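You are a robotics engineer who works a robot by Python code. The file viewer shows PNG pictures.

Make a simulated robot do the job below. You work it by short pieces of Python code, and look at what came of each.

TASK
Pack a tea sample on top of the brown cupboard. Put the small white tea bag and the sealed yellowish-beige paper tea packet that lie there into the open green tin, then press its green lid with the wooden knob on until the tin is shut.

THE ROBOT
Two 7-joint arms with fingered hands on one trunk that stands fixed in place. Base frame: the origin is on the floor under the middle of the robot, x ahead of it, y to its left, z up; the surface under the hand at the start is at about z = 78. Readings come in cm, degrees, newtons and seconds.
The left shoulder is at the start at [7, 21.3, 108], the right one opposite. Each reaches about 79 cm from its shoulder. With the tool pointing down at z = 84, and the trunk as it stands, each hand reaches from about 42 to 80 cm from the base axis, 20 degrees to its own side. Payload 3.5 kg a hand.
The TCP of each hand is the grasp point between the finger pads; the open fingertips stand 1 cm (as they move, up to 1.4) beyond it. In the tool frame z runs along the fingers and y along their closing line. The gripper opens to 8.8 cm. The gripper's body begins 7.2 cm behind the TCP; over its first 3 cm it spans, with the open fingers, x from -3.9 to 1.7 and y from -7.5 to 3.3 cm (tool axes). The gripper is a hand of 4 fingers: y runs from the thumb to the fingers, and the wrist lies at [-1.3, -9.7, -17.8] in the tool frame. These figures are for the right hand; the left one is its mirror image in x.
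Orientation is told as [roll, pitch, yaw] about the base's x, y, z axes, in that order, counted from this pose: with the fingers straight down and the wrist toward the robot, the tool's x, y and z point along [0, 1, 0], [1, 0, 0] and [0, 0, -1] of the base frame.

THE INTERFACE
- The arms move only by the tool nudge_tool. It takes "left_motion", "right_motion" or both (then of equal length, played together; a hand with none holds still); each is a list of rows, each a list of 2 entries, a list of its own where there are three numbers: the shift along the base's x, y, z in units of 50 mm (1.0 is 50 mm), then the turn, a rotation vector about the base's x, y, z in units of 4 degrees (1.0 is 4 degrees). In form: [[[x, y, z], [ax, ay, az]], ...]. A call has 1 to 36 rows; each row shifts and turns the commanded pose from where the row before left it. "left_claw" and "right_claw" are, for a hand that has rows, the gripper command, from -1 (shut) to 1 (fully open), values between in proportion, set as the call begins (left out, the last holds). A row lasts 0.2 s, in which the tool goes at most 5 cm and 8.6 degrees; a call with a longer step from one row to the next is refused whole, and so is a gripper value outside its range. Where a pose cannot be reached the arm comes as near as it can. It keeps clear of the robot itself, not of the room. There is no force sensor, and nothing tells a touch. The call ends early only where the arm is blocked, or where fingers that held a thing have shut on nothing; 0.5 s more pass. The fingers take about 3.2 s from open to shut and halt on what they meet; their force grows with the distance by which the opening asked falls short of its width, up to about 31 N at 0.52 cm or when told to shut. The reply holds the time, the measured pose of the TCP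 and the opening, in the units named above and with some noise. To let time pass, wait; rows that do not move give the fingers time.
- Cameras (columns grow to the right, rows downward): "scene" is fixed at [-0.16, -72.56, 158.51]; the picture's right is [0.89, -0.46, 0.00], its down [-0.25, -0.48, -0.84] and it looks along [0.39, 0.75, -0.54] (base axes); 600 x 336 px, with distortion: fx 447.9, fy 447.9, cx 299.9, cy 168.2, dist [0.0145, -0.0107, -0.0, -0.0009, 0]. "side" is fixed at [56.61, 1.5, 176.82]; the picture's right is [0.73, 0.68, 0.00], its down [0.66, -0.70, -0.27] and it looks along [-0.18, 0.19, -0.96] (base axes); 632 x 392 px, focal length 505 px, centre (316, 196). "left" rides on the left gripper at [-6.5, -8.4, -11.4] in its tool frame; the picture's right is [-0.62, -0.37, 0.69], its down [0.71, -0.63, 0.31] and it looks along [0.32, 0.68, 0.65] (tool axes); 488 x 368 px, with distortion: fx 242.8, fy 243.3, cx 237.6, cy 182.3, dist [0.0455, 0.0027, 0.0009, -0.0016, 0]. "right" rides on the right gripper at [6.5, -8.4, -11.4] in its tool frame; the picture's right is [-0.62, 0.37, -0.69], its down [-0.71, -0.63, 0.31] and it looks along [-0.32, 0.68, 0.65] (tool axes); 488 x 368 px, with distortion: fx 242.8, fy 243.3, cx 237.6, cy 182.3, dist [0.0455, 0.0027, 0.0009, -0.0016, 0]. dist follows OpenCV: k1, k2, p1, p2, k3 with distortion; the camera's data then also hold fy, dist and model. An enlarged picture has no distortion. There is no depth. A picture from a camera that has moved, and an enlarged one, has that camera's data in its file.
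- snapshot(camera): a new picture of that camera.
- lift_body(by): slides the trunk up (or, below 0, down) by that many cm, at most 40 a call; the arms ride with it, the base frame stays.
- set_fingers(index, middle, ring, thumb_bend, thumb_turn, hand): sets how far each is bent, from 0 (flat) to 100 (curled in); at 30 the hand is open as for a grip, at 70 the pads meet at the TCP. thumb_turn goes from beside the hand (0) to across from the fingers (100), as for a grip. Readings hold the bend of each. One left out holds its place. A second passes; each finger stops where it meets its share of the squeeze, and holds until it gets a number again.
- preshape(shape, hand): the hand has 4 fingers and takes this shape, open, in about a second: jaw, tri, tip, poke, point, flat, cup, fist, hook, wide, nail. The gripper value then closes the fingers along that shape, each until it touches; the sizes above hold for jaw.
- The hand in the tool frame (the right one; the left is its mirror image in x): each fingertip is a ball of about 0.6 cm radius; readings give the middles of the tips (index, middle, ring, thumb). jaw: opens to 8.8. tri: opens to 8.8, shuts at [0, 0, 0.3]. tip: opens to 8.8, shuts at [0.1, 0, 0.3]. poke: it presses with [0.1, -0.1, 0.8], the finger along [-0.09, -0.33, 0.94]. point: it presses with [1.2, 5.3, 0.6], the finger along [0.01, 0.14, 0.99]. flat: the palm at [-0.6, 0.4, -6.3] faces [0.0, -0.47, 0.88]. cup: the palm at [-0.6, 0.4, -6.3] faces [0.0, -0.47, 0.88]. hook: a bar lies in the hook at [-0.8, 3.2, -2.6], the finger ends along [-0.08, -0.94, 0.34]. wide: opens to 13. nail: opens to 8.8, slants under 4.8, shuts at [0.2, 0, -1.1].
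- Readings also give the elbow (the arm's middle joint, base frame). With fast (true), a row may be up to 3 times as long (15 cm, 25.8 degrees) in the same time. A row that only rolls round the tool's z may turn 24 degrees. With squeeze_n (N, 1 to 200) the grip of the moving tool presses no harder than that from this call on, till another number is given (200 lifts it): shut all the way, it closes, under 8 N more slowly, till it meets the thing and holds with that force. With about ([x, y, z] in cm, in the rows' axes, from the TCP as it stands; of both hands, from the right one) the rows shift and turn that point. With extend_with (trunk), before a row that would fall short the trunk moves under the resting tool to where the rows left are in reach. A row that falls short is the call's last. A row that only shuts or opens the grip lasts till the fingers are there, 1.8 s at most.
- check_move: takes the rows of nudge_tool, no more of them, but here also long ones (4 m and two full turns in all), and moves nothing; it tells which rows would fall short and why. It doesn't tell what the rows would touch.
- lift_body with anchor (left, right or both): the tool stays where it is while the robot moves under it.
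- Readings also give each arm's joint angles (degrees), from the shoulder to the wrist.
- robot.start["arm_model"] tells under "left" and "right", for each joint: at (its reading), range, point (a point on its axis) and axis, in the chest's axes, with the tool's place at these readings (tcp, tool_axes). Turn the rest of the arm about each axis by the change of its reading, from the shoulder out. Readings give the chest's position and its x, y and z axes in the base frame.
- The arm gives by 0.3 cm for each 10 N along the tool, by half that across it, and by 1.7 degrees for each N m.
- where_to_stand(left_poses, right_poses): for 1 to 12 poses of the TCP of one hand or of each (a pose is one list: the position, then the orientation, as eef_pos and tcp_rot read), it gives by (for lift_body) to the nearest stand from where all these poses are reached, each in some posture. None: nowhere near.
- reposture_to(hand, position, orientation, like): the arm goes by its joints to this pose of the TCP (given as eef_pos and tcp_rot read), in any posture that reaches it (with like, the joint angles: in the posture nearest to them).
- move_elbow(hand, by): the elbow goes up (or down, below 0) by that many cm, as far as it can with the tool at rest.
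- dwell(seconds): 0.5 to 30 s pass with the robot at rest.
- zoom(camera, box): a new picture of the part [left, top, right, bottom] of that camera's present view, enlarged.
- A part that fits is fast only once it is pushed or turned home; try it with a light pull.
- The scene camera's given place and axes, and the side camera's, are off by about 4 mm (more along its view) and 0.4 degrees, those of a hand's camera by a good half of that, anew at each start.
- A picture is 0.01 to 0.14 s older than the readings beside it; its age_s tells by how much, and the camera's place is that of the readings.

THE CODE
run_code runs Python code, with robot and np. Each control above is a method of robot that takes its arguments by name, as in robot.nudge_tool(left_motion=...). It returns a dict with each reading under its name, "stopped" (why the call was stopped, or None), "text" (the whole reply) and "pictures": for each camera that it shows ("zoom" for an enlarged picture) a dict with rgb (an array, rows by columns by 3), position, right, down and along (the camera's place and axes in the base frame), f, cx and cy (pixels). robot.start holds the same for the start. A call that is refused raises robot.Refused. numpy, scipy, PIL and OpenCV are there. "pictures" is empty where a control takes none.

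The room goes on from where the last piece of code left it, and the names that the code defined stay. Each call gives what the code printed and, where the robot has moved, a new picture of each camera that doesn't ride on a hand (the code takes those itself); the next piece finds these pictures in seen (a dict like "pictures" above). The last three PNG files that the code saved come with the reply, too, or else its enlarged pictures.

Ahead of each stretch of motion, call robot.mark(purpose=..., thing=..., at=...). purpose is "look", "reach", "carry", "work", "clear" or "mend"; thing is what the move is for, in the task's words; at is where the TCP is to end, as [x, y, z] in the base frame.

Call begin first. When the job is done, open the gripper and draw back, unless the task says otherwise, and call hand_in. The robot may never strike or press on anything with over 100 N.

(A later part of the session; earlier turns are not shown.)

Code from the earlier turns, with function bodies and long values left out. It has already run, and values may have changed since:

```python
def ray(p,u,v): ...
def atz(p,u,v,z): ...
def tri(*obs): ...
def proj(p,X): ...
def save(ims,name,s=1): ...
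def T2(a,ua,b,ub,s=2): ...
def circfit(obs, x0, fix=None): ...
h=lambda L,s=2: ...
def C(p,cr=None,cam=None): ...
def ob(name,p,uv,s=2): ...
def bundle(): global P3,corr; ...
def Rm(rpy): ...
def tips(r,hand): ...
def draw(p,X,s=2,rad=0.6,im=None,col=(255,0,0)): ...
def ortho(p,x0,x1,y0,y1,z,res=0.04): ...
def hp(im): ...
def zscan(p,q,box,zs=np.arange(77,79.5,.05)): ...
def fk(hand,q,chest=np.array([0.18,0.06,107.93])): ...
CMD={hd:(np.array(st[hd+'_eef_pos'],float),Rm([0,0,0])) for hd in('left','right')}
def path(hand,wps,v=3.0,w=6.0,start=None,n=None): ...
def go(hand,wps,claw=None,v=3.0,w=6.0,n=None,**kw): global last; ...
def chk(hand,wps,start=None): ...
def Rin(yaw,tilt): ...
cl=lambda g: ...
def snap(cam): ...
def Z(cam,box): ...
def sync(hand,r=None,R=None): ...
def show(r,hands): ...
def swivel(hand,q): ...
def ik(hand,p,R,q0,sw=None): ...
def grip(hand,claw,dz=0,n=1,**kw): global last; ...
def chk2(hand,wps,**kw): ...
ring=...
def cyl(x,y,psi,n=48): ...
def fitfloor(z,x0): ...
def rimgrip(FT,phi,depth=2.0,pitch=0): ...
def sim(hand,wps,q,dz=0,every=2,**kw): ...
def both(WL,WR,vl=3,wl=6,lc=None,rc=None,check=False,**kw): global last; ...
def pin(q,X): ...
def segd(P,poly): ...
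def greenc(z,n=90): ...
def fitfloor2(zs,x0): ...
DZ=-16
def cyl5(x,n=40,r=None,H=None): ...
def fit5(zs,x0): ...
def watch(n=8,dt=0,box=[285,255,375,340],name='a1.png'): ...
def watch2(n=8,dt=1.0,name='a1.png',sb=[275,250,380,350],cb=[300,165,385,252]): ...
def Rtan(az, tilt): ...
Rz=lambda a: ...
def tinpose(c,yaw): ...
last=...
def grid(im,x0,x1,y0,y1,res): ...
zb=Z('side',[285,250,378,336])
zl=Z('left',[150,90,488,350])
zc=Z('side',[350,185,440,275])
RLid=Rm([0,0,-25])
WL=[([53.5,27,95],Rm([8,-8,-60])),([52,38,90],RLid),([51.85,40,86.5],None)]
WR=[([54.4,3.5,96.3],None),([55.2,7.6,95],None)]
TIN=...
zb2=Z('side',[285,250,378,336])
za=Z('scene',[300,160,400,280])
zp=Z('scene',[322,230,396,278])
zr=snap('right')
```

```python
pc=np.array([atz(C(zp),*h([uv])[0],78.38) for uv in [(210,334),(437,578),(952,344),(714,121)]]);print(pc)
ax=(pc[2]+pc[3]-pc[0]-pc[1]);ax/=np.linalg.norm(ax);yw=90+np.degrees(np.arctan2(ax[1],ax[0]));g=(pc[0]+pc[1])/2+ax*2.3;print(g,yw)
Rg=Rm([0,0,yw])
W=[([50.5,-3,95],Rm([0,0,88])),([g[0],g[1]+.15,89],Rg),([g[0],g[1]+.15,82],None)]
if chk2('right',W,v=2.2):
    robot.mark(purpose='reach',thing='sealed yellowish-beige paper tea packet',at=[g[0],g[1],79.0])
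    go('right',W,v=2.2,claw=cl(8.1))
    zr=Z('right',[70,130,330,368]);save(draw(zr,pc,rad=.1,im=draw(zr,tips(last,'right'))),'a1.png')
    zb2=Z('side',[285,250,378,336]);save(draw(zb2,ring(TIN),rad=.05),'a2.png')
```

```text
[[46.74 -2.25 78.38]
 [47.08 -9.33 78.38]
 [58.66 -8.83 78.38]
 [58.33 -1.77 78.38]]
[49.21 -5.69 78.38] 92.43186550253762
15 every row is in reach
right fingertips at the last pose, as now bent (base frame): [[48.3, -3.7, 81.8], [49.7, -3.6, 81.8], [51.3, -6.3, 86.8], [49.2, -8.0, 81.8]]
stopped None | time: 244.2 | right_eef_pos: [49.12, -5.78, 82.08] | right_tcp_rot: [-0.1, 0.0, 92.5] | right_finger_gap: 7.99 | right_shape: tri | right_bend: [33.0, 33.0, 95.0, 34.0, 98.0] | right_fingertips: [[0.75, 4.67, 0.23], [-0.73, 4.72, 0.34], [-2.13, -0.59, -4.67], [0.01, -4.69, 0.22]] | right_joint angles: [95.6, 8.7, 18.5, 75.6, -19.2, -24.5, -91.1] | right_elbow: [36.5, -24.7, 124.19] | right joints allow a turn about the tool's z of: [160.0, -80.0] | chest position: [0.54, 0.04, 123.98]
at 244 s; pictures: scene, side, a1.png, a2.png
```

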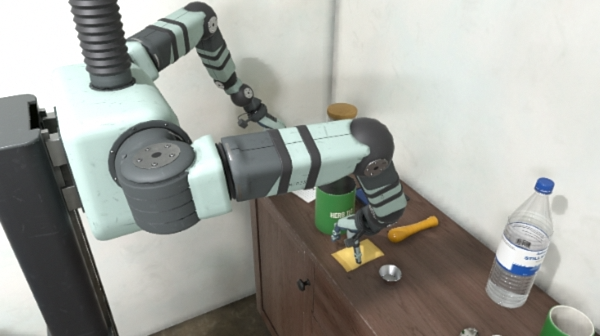

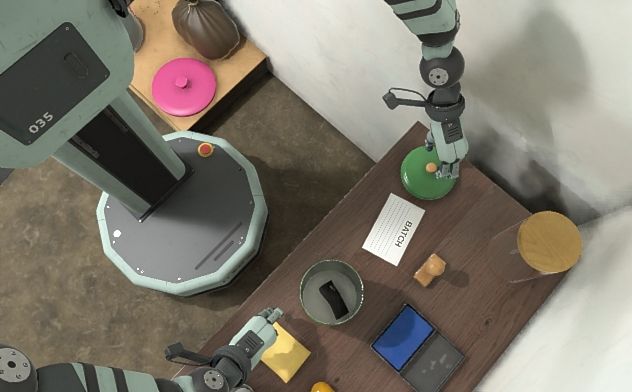

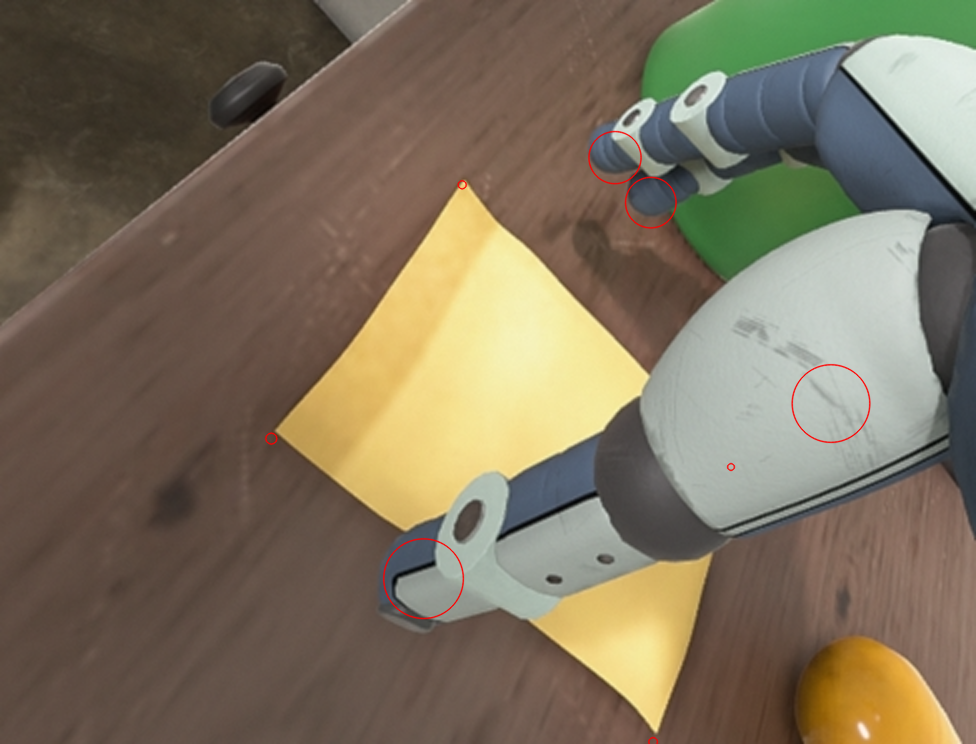

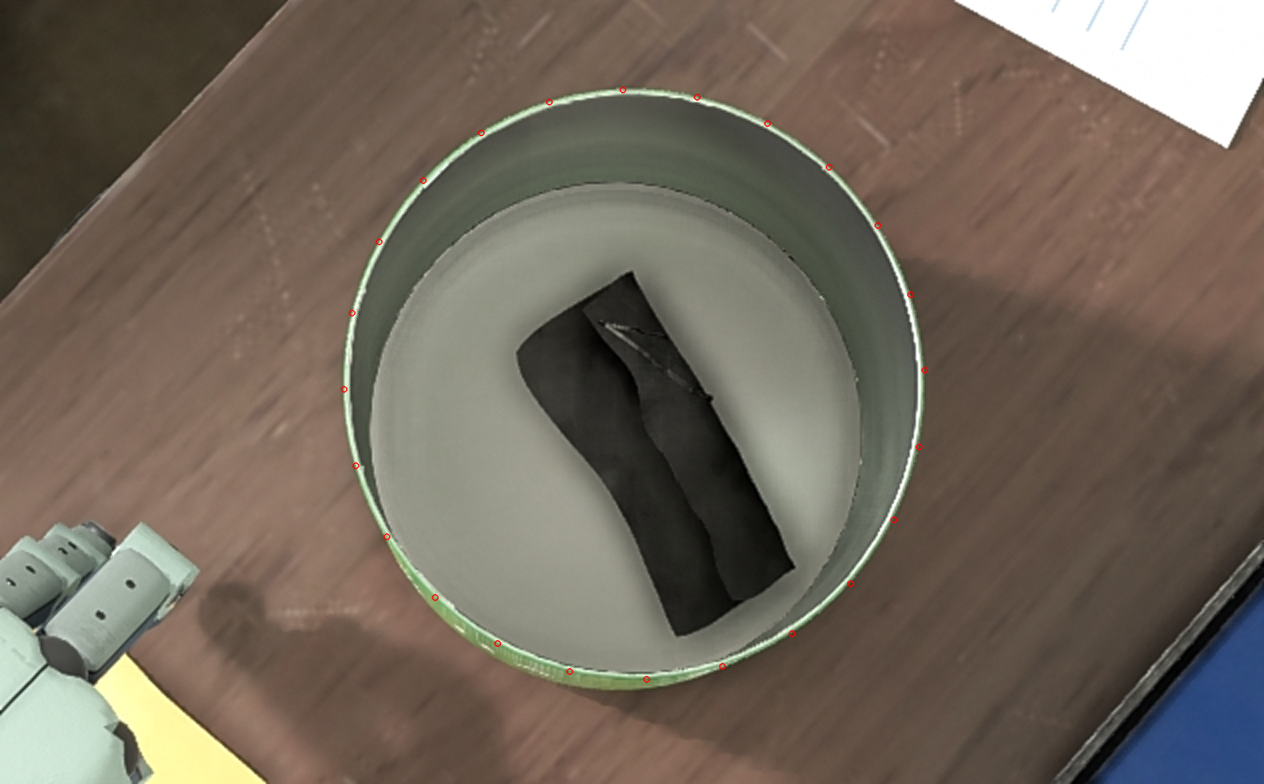

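```python
go('right',[([49.25,-5.45,78.95],None)],v=1.1)
grip('right',-1,n=14,squeeze_n=5)
zr=Z('right',[70,130,330,368]);save(zr,'a1.png',2)
zp=Z('scene',[318,220,400,280]);save(zp,'a2.png',2)
```

```text
stopped None | time: 245.5 | right_eef_pos: [49.0, -5.71, 78.92] | right_tcp_rot: [-0.1, 0.0, 92.5] | right_finger_gap: 7.99 | right_shape: tri | right_bend: [33.0, 33.0, 95.0, 34.0, 98.0] | right_fingertips: [[0.75, 4.67, 0.23], [-0.73, 4.72, 0.34], [-2.13, -0.59, -4.67], [0.01, -4.69, 0.22]] | right_joint angles: [89.6, 7.6, 18.6, 69.3, -19.9, -25.0, -91.5] | right_elbow: [36.38, -24.29, 120.79] | right joints allow a turn about the tool's z of: [160.0, -60.0] | chest position: [0.54, 0.05, 123.98]
stopped None | time: 251.7 | right_eef_pos: [49.12, -5.6, 79.18] | right_tcp_rot: [-0.1, 0.0, 92.5] | right_finger_gap: 0.0 | right_shape: tri | right_bend: [71.0, 71.0, 100.0, 70.0, 100.0] | right_fingertips: [[0.9, -0.07, 0.28], [-0.67, 0.08, 0.52], [-2.18, -0.42, -5.38], [-0.07, -1.13, 0.3]] | right_joint angles: [89.7, 7.5, 18.6, 69.4, -19.9, -25.0, -91.5] | right_elbow: [36.7, -23.9, 121.0] | right joints allow a turn about the tool's z of: [160.0, -60.0] | chest position: [0.53, 0.05, 123.99]
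at 252 s; pictures: scene, side, a1.png, a2.png
```

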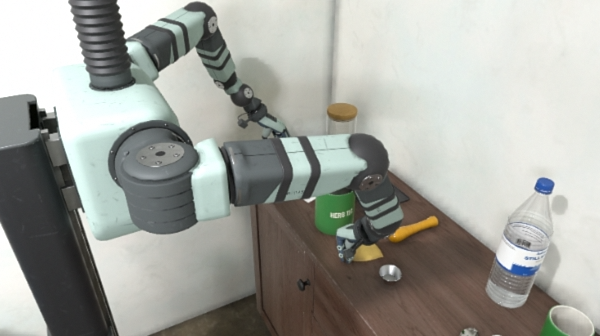

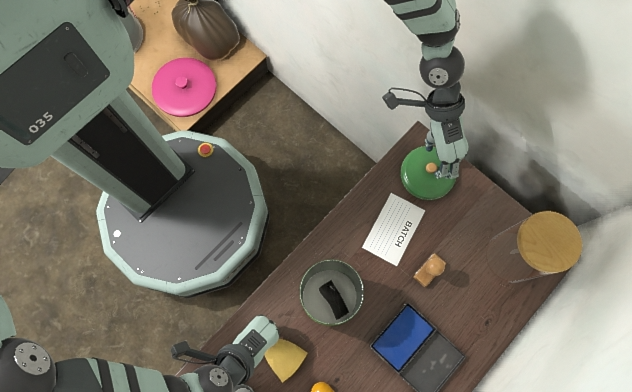

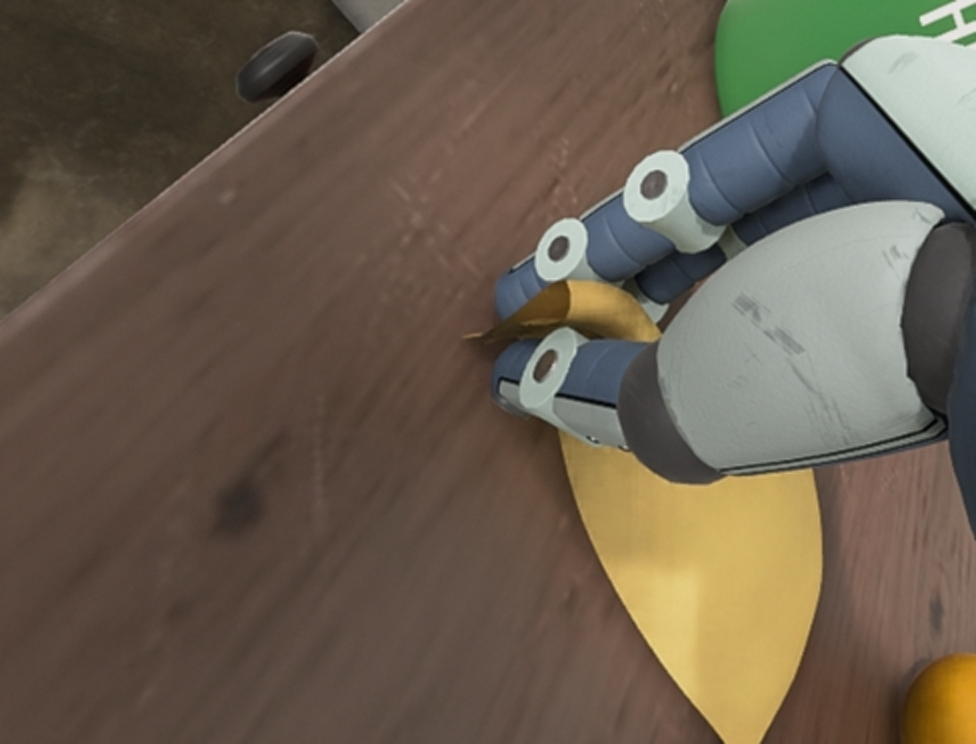

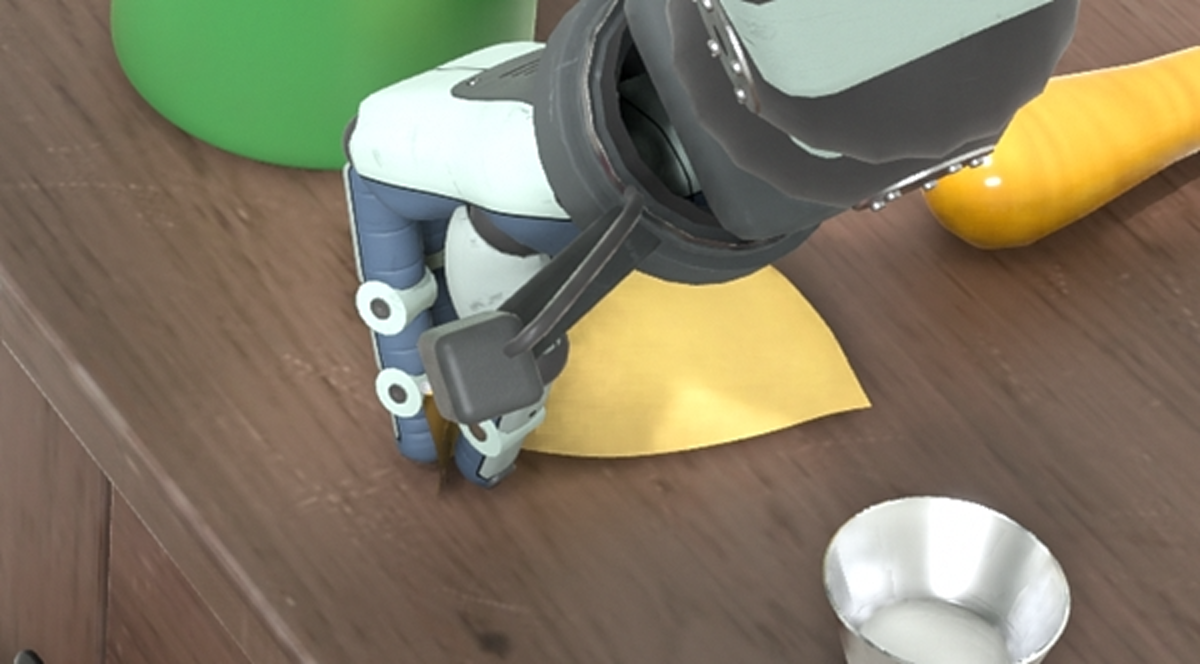

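```python
W=[([49.2,-5.3,81.5],Rin(181,8)),([49.3,-5,86],Rin(162,27)),([51.5,-4.5,94],Rin(120,55)),([53,-2.5,102],Rin(95,62))]
np.set_printoptions(precision=1);sim('right',W,np.array(last['right_joint angles']),dz=DZ,every=4,v=1.8,w=5);np.set_printoptions(precision=2)
if chk2('right',W,v=1.8,w=5):
    robot.mark(purpose='carry',thing='sealed yellowish-beige paper tea packet',at=[54,9.8,94])
    go('right',W,v=1.8,w=5)
    zr=snap('right');save(zr,'a1.png',2)
    za=Z('scene',[290,125,410,245]);save(za,'a2.png',2)
    zb=Z('side',[210,255,380,392]);save(zb,'a3.png',2)
```

```text
0 [49.2 -5.4 79.3] [ 88.7   7.   19.5  66.4 -19.4 -27.7 -90. ] 0.0 elb [ 36.2 -24.  120.5] wr [ 51.2 -15.   97.1]
4 [49.2 -5.2 83.5] [ 90.2  10.   25.9  63.  -15.5 -40.9 -76.5] 0.0 elb [ 36.2 -25.2 121.4] wr [ 54.  -15.6 100.2]
8 [49.3 -5.  86.4] [ 89.5  15.4  33.5  62.7 -12.1 -45.7 -62.7] 0.0 elb [ 35.8 -27.6 121.3] wr [ 54.9 -17.5 101.4]
12 [50.  -4.8 89.2] [ 88.4  24.   41.   68.5 -12.3 -41.3 -51.4] 0.0 elb [ 34.6 -31.6 121. ] wr [ 53.7 -20.3 101.8]
16 [51.  -4.6 92.2] [ 87.4  31.9  47.5  75.9 -12.6 -33.6 -39.4] 0.0 elb [ 33.  -35.1 120.8] wr [ 51.9 -22.2 102.4]
20 [52.  -4.  96.7] [ 89.8  40.1  51.7  90.3 -12.2 -16.4 -29.4] 0.0 elb [ 30.9 -38.6 122. ] wr [ 48.3 -22.1 105. ]
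24 [ 53.   -2.6 101.8] [ 93.6  44.3  55.2 103.8 -10.2   3.8 -21.6] 0.0 elb [ 29.7 -40.2 123.7] wr [ 44.9 -19.7 109. ]
25 [ 53.   -2.5 102. ] [ 93.8  44.4  55.4 104.3 -10.    4.7 -21.1] 0.0 elb [ 29.7 -40.3 123.8] wr [ 44.8 -19.6 109.2]
26 every row is in reach
right fingertips at the last pose, as now bent (base frame): [[52.7, -2.1, 102.7], [53.0, -2.7, 101.3], [53.0, -8.5, 102.8], [51.8, -2.6, 101.9]]
stopped None | time: 257.7 | right_eef_pos: [52.86, -2.78, 102.31] | right_tcp_rot: [61.9, 0.0, 4.9] | right_finger_gap: 0.0 | right_shape: tri | right_bend: [70.0, 71.0, 100.0, 70.0, 100.0] | right_fingertips: [[0.94, 0.14, 0.23], [-0.67, 0.23, 0.47], [-2.18, -0.42, -5.38], [-0.01, -0.82, 0.3]] | right_joint angles: [92.0, 46.7, 58.3, 106.2, -8.0, 5.3, -23.1] | right_elbow: [29.07, -40.9, 123.4] | right joints allow a turn about the tool's z of: [220.0, -100.0] | chest position: [0.45, 0.06, 124.27]
at 259 s; pictures: scene, side, a1.png, a2.png, a3.png
```

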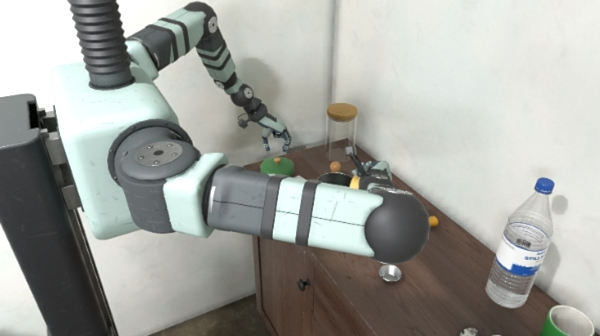

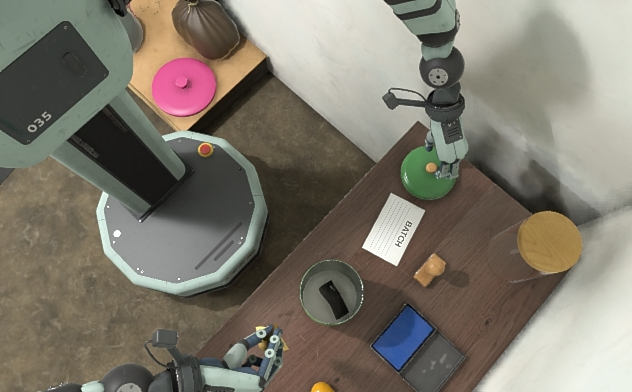

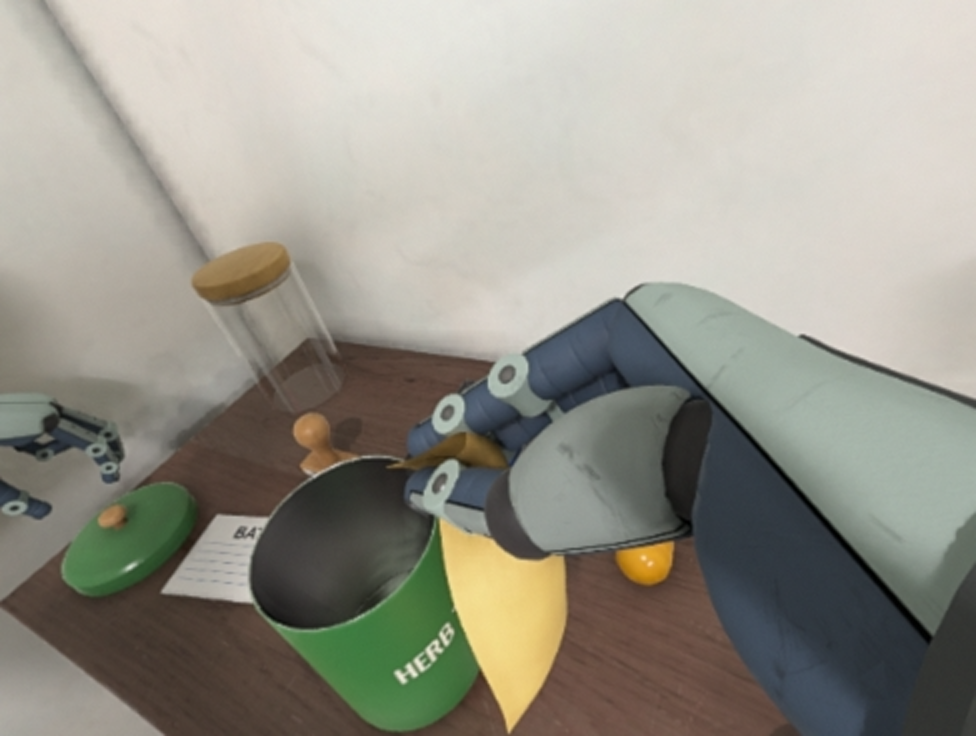

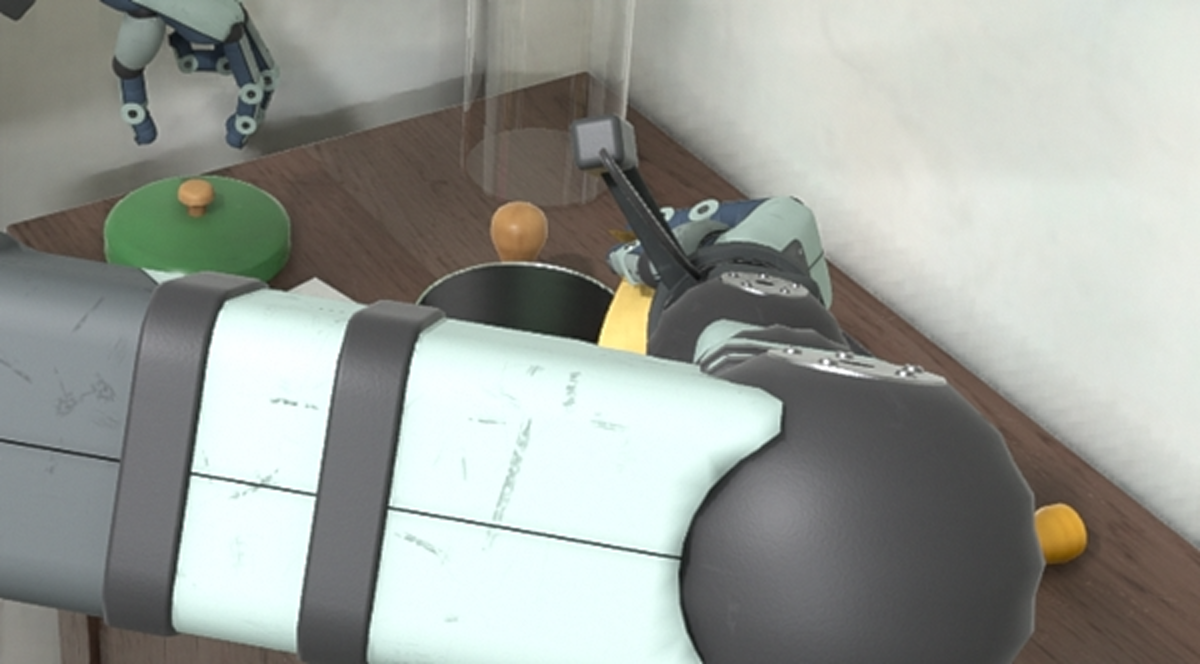

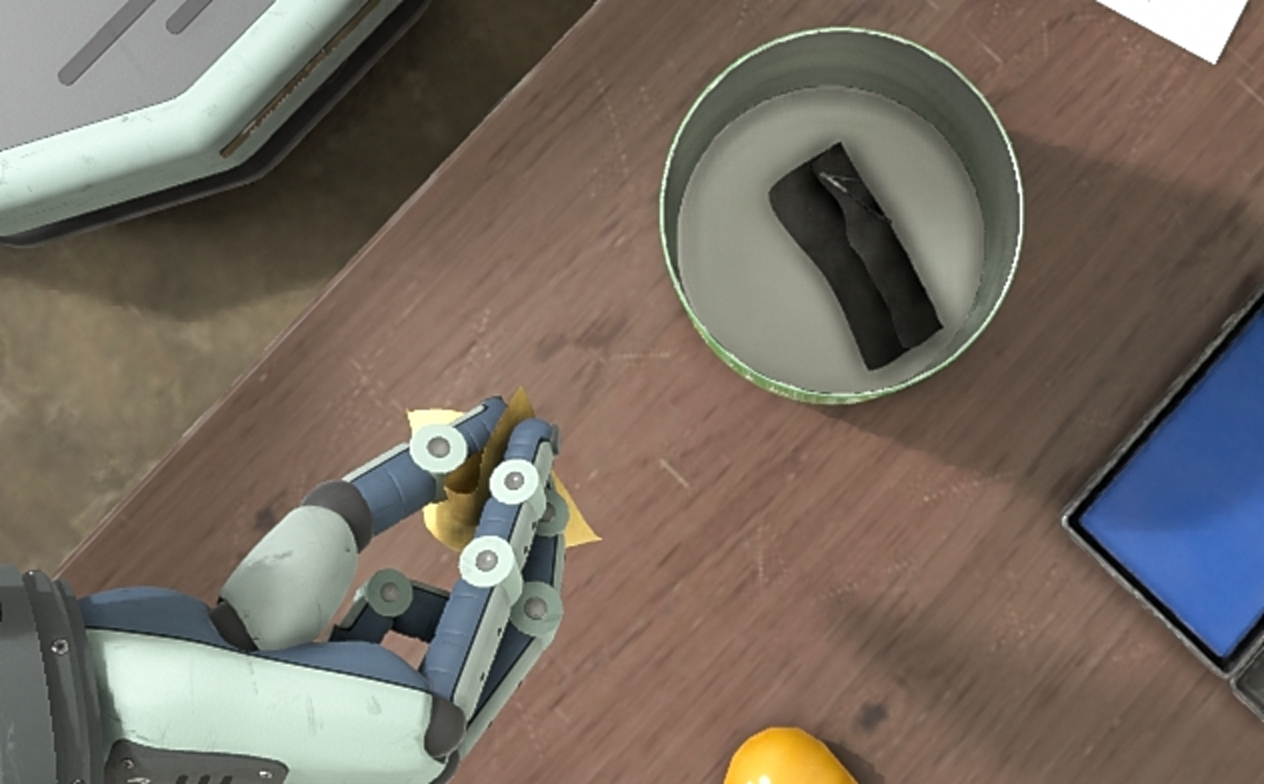

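```python
c1,e=tri((C(zr),*h([(510,733)])[0]),(C(zb),*h([(406,409)])[0]));print(c1,e)
tp=np.array(last['right_eef_pos']);c2=atz(C(zb),*h([(602,540)])[0],c1[2]);print(c2,c1-tp,c2-tp,np.linalg.norm(c1-c2))
top,e=tri((C(zr),*h([(387,467)])[0]),(C(zb),*h([(522,386)])[0]));print(top-tp,e)
save(snap('left'),'a1.png',2)
```

```text
[49.03 -4.48 93.17] [0.15, 0.15]
[55.35 -3.17 93.17] [-3.83 -1.7  -9.14] [ 2.49 -0.39 -9.14] 6.457454066568608
[-1.27  1.38  0.66] [0.07, 0.07]
at 259 s; pictures: a1.png
```

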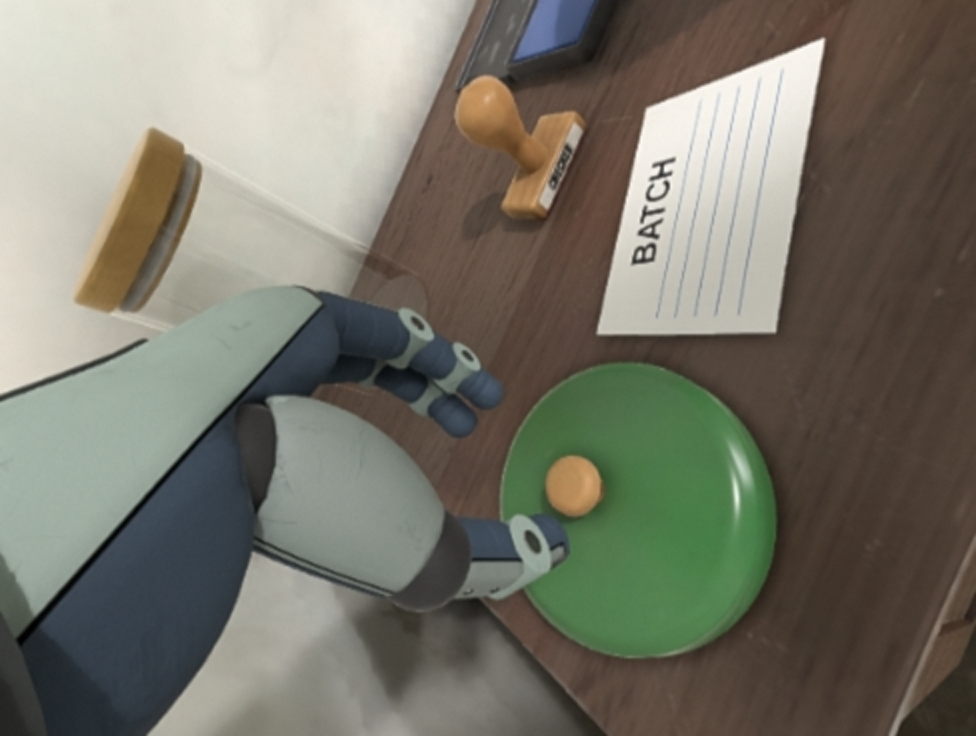

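```python
CMD['right']=(CMD['right'][0]+[-0.1,-0.22,0.1],CMD['right'][1])
W=[([54.3,6.5,102.9],None),([54.7,9.5,102],None),([54.7,9.7,98.5],None),([54.6,10.3,93.0],Rin(95,52))]
if chk2('right',W,v=1.6,w=4):
    robot.mark(purpose='carry',thing='sealed yellowish-beige paper tea packet',at=[54.6,10.3,93.0])
    go('right',W,v=1.6,w=4)
    zr=snap('right');save(draw(zr,ring(TIN),rad=.05),'a1.png')
    za=Z('scene',[290,135,390,245]);save(za,'a2.png',2)
    zb=Z('side',[275,250,388,346]);save(draw(zb,ring(TIN),rad=.05),'a3.png')
```

```text
17 every row is in reach
right fingertips at the last pose, as now bent (base frame): [[54.5, 11.1, 93.6], [54.8, 10.2, 92.3], [54.7, 4.7, 94.6], [53.6, 10.4, 92.9]]
stopped None | time: 263.0 | right_eef_pos: [54.68, 10.34, 93.16] | right_tcp_rot: [52.1, 0.0, 5.2] | right_finger_gap: 0.0 | right_shape: tri | right_bend: [71.0, 71.0, 100.0, 70.0, 100.0] | right_fingertips: [[0.93, 0.02, 0.25], [-0.67, 0.23, 0.47], [-2.18, -0.42, -5.38], [-0.04, -0.95, 0.27]] | right_joint angles: [84.3, 17.7, 57.8, 86.9, -4.6, 17.7, -19.5] | right_elbow: [35.7, -28.05, 119.43] | right joints allow a turn about the tool's z of: [90.0, -80.0] | chest position: [0.43, 0.13, 123.74]
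at 265 s; pictures: scene, side, a1.png, a2.png, a3.png
```

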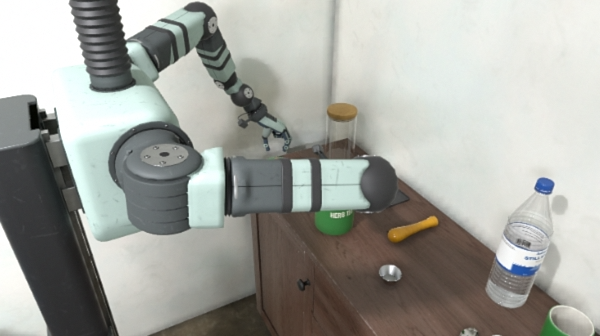

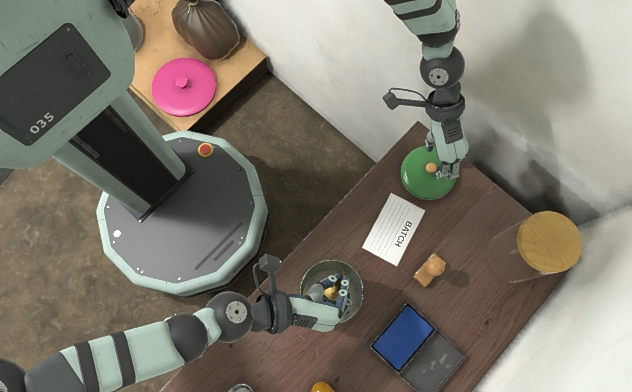

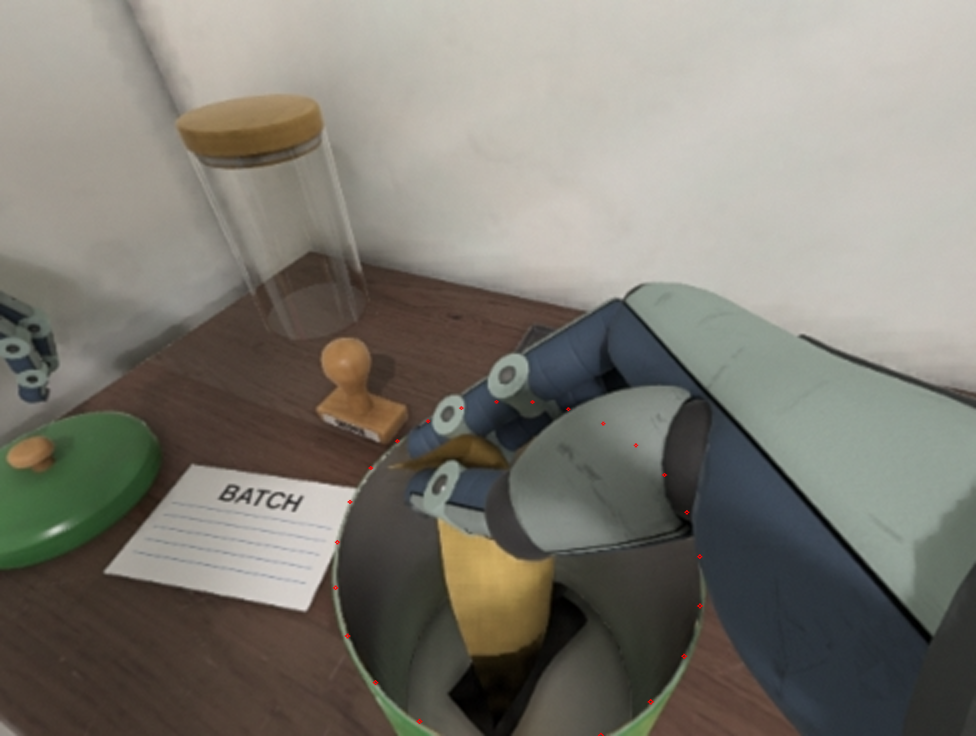

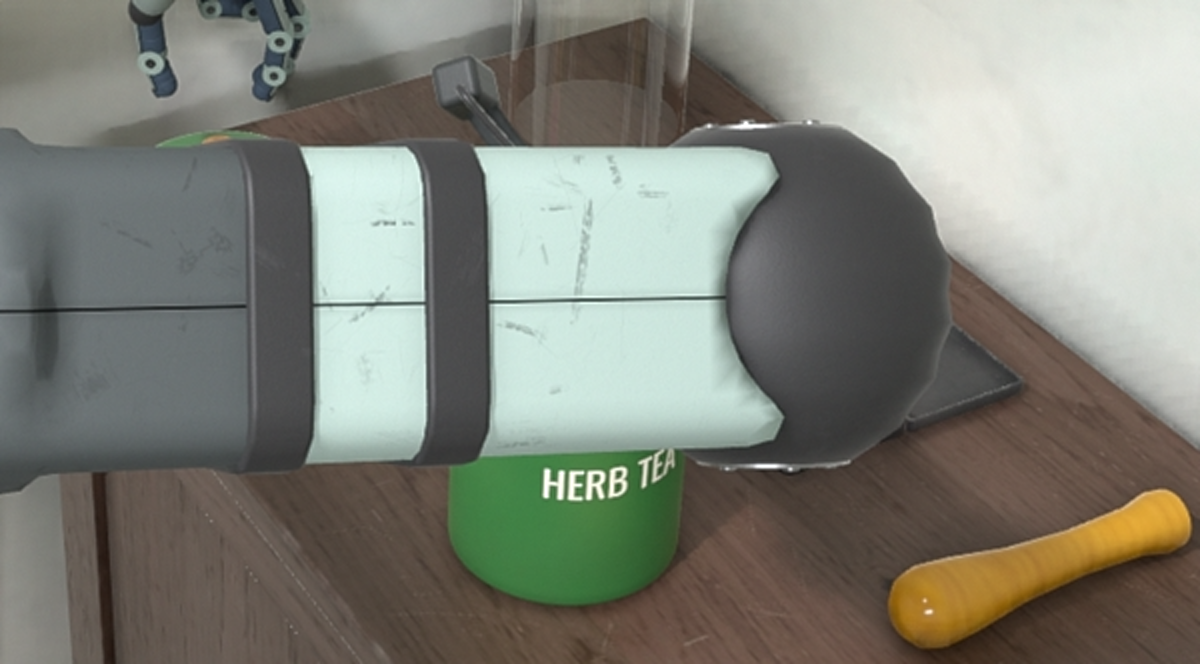

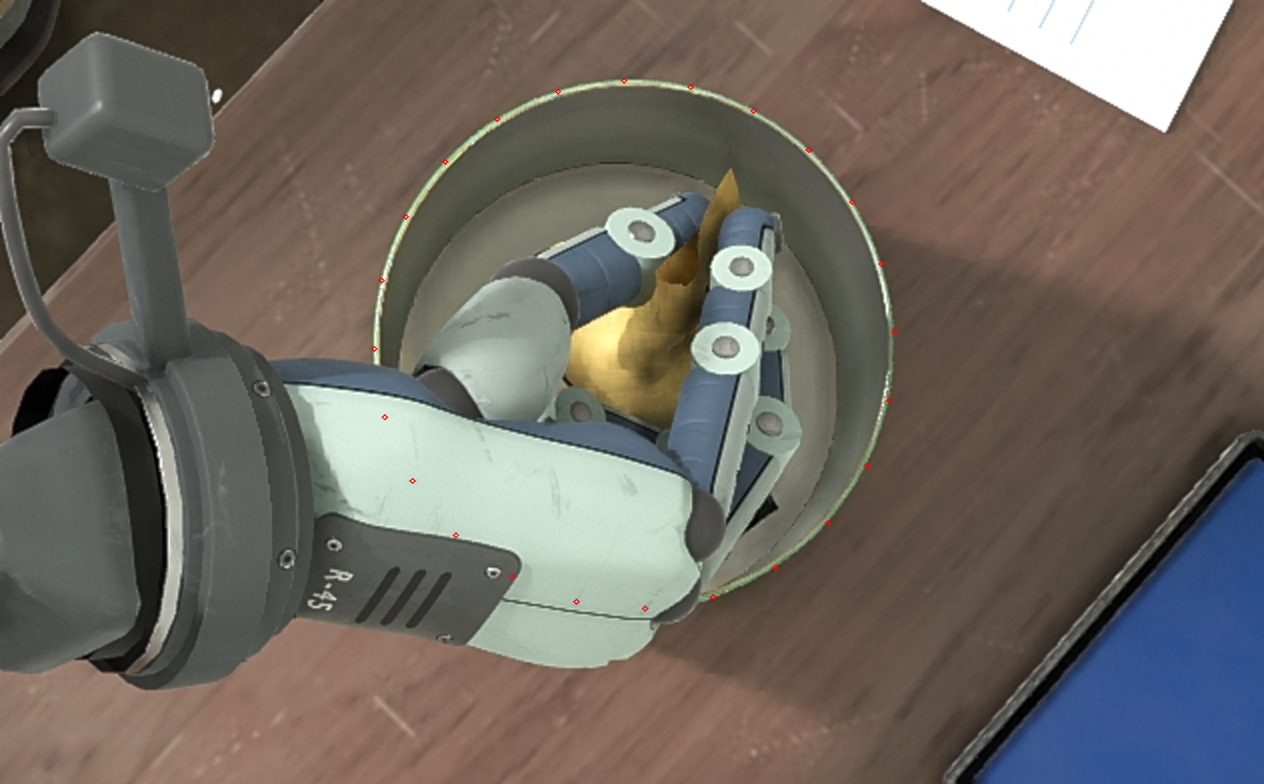

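```python
robot.mark(purpose='clear',thing='sealed yellowish-beige paper tea packet',at=[54.6,10.3,93.0])
grip('right',cl(4.5))
zr=snap('right');save(draw(zr,ring(TIN),rad=.05),'a1.png')
zb=Z('side',[275,250,388,346]);save(draw(zb,ring(TIN),rad=.05),'a3.png')
```

```text
stopped None | time: 266.8 | right_eef_pos: [54.68, 10.36, 93.18] | right_tcp_rot: [52.1, 0.0, 5.2] | right_finger_gap: 4.31 | right_shape: tri | right_bend: [49.0, 50.0, 95.0, 51.0, 100.0] | right_fingertips: [[0.81, 2.82, 0.46], [-0.72, 2.82, 0.33], [-2.1, -0.47, -4.56], [-0.06, -2.96, 0.28]] | right_joint angles: [84.3, 17.7, 57.9, 86.9, -4.6, 17.7, -19.4] | right_elbow: [35.7, -28.05, 119.43] | right joints allow a turn about the tool's z of: [90.0, -80.0] | chest position: [0.43, 0.13, 123.74]
at 267 s; pictures: scene, side, a1.png, a3.png
```

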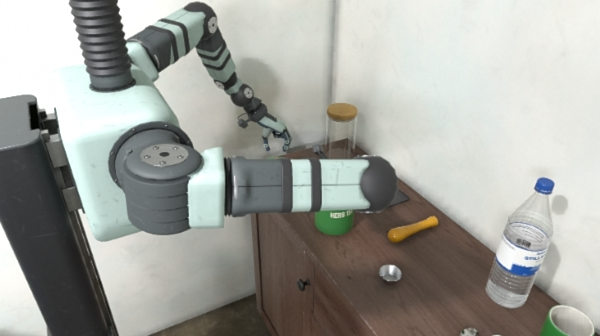

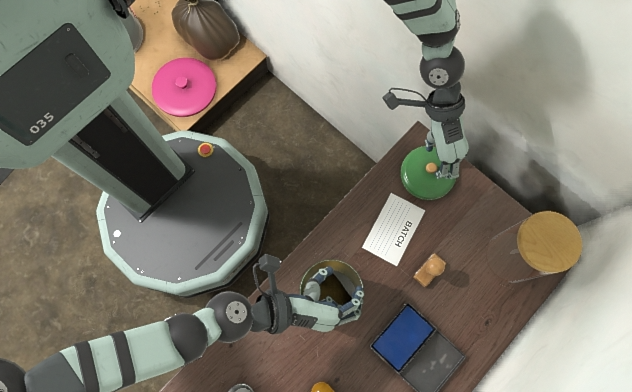

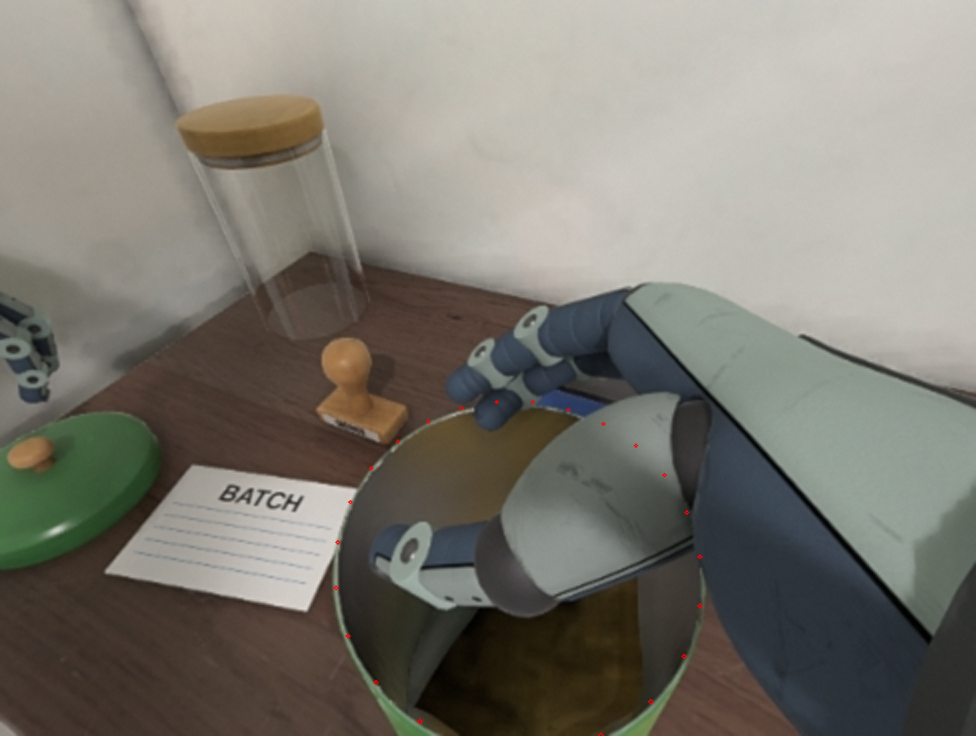

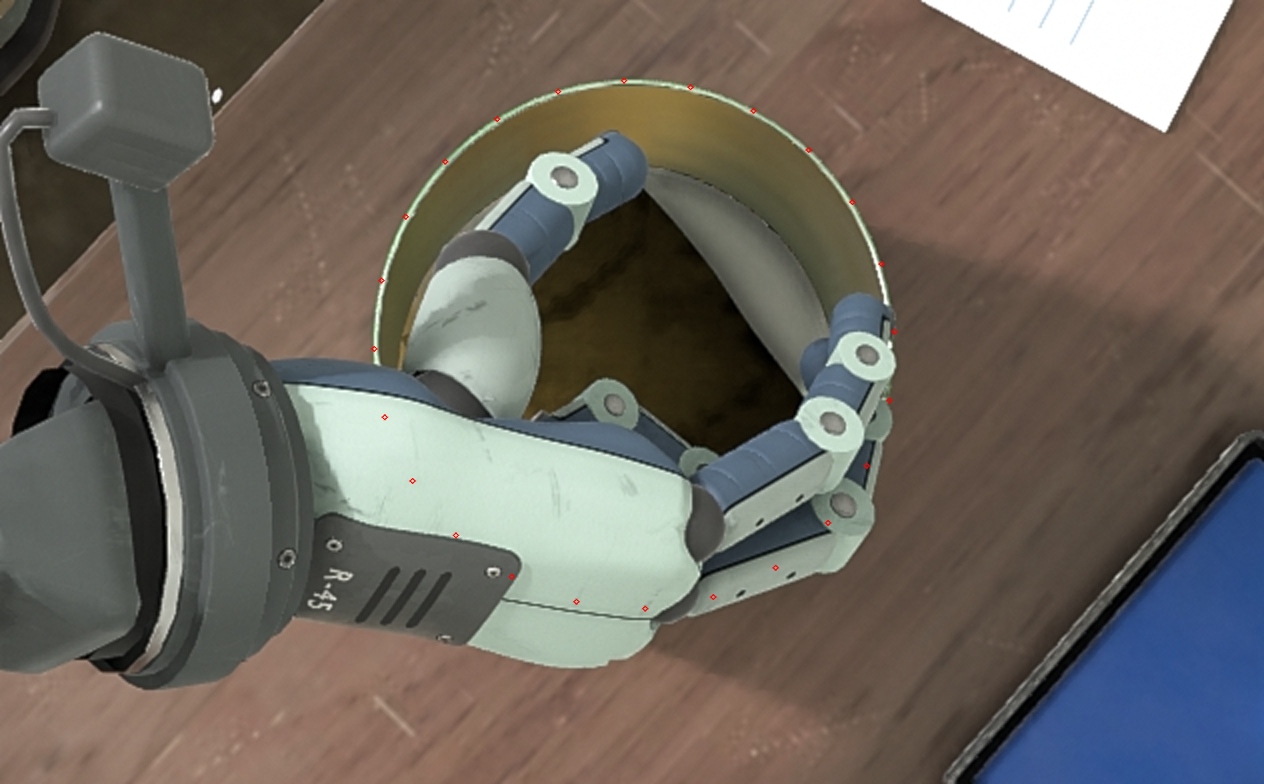

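```python
W=[([54.6,9.8,97],Rin(95,48)),([54,-8,102],Rm([0,0,62]))]
np.set_printoptions(precision=1);sim('right',W,np.array(last['right_joint angles']),dz=DZ,every=4,v=2.2,w=6);np.set_printoptions(precision=2)
if chk2('right',W,v=2.2,w=6):
    robot.mark(purpose='clear',thing='sealed yellowish-beige paper tea packet',at=[54,-8,102])
    go('right',W,v=2.2,w=6)
    zb=Z('side',[285,250,378,336]);im=draw(zb,ring(TIN),rad=.05);save((255*(im/255.)**.6).astype(np.uint8),'a1.png')
    za=Z('scene',[250,140,390,245]);save(draw(za,ring(TIN),rad=.05),'a2.png')
    zl=Z('left',[200,150,410,345]);save(zl,'a3.png',2)
```

```text
0 [54.6 10.3 93.5] [ 84.5  16.9  58.1  85.6  -3.5  17.2 -18.8] 0.0 elb [ 35.6 -27.6 119.6] wr [ 46.2  -5.2 103.5]
4 [54.6  8.9 98.3] [ 96.4  18.1  57.3  91.    6.5  13.  -20.2] 0.0 elb [ 35.7 -28.2 125.6] wr [ 47.3  -5.8 110.3]
8 [ 54.5   5.1 100.5] [106.2  19.3  52.   91.2   9.   -0.  -34.8] 0.0 elb [ 34.9 -28.9 130.2] wr [ 49.3  -8.5 114.7]
12 [ 54.3  -1.2 101.7] [115.2  21.7  44.5  92.6   9.8 -11.3 -53. ] 0.0 elb [ 33.3 -30.3 134.1] wr [ 50.5 -12.6 118. ]
16 [ 54.   -7.7 102. ] [121.9  24.2  36.6  94.7   9.7 -17.9 -69.9] 0.0 elb [ 31.6 -31.8 136.6] wr [ 50.6 -16.9 119.7]
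17 [ 54.  -8. 102.] [122.2  24.3  36.2  94.8   9.7 -18.1 -70.7] 0.0 elb [ 31.5 -31.9 136.7] wr [ 50.6 -17.1 119.8]
18 every row is in reach
right fingertips at the last pose, as now bent (base frame): [[54.6, -5.2, 101.7], [55.9, -5.9, 101.8], [55.6, -9.4, 106.6], [52.6, -10.6, 101.7]]
stopped None | time: 271.0 | right_eef_pos: [53.95, -8.12, 101.97] | right_tcp_rot: [-0.2, -0.2, 62.3] | right_finger_gap: 4.31 | right_shape: tri | right_bend: [49.0, 50.0, 95.0, 51.0, 100.0] | right_fingertips: [[0.81, 2.82, 0.46], [-0.67, 2.84, 0.28], [-2.1, -0.47, -4.56], [-0.06, -2.96, 0.28]] | right_joint angles: [122.2, 26.2, 38.2, 96.5, 11.9, -17.3, -72.3] | right_elbow: [31.19, -32.79, 136.63] | right joints allow a turn about the tool's z of: [140.0, -190.0] | chest position: [0.44, 0.09, 123.89]
at 271 s; pictures: scene, side, a1.png, a2.png, a3.png
```

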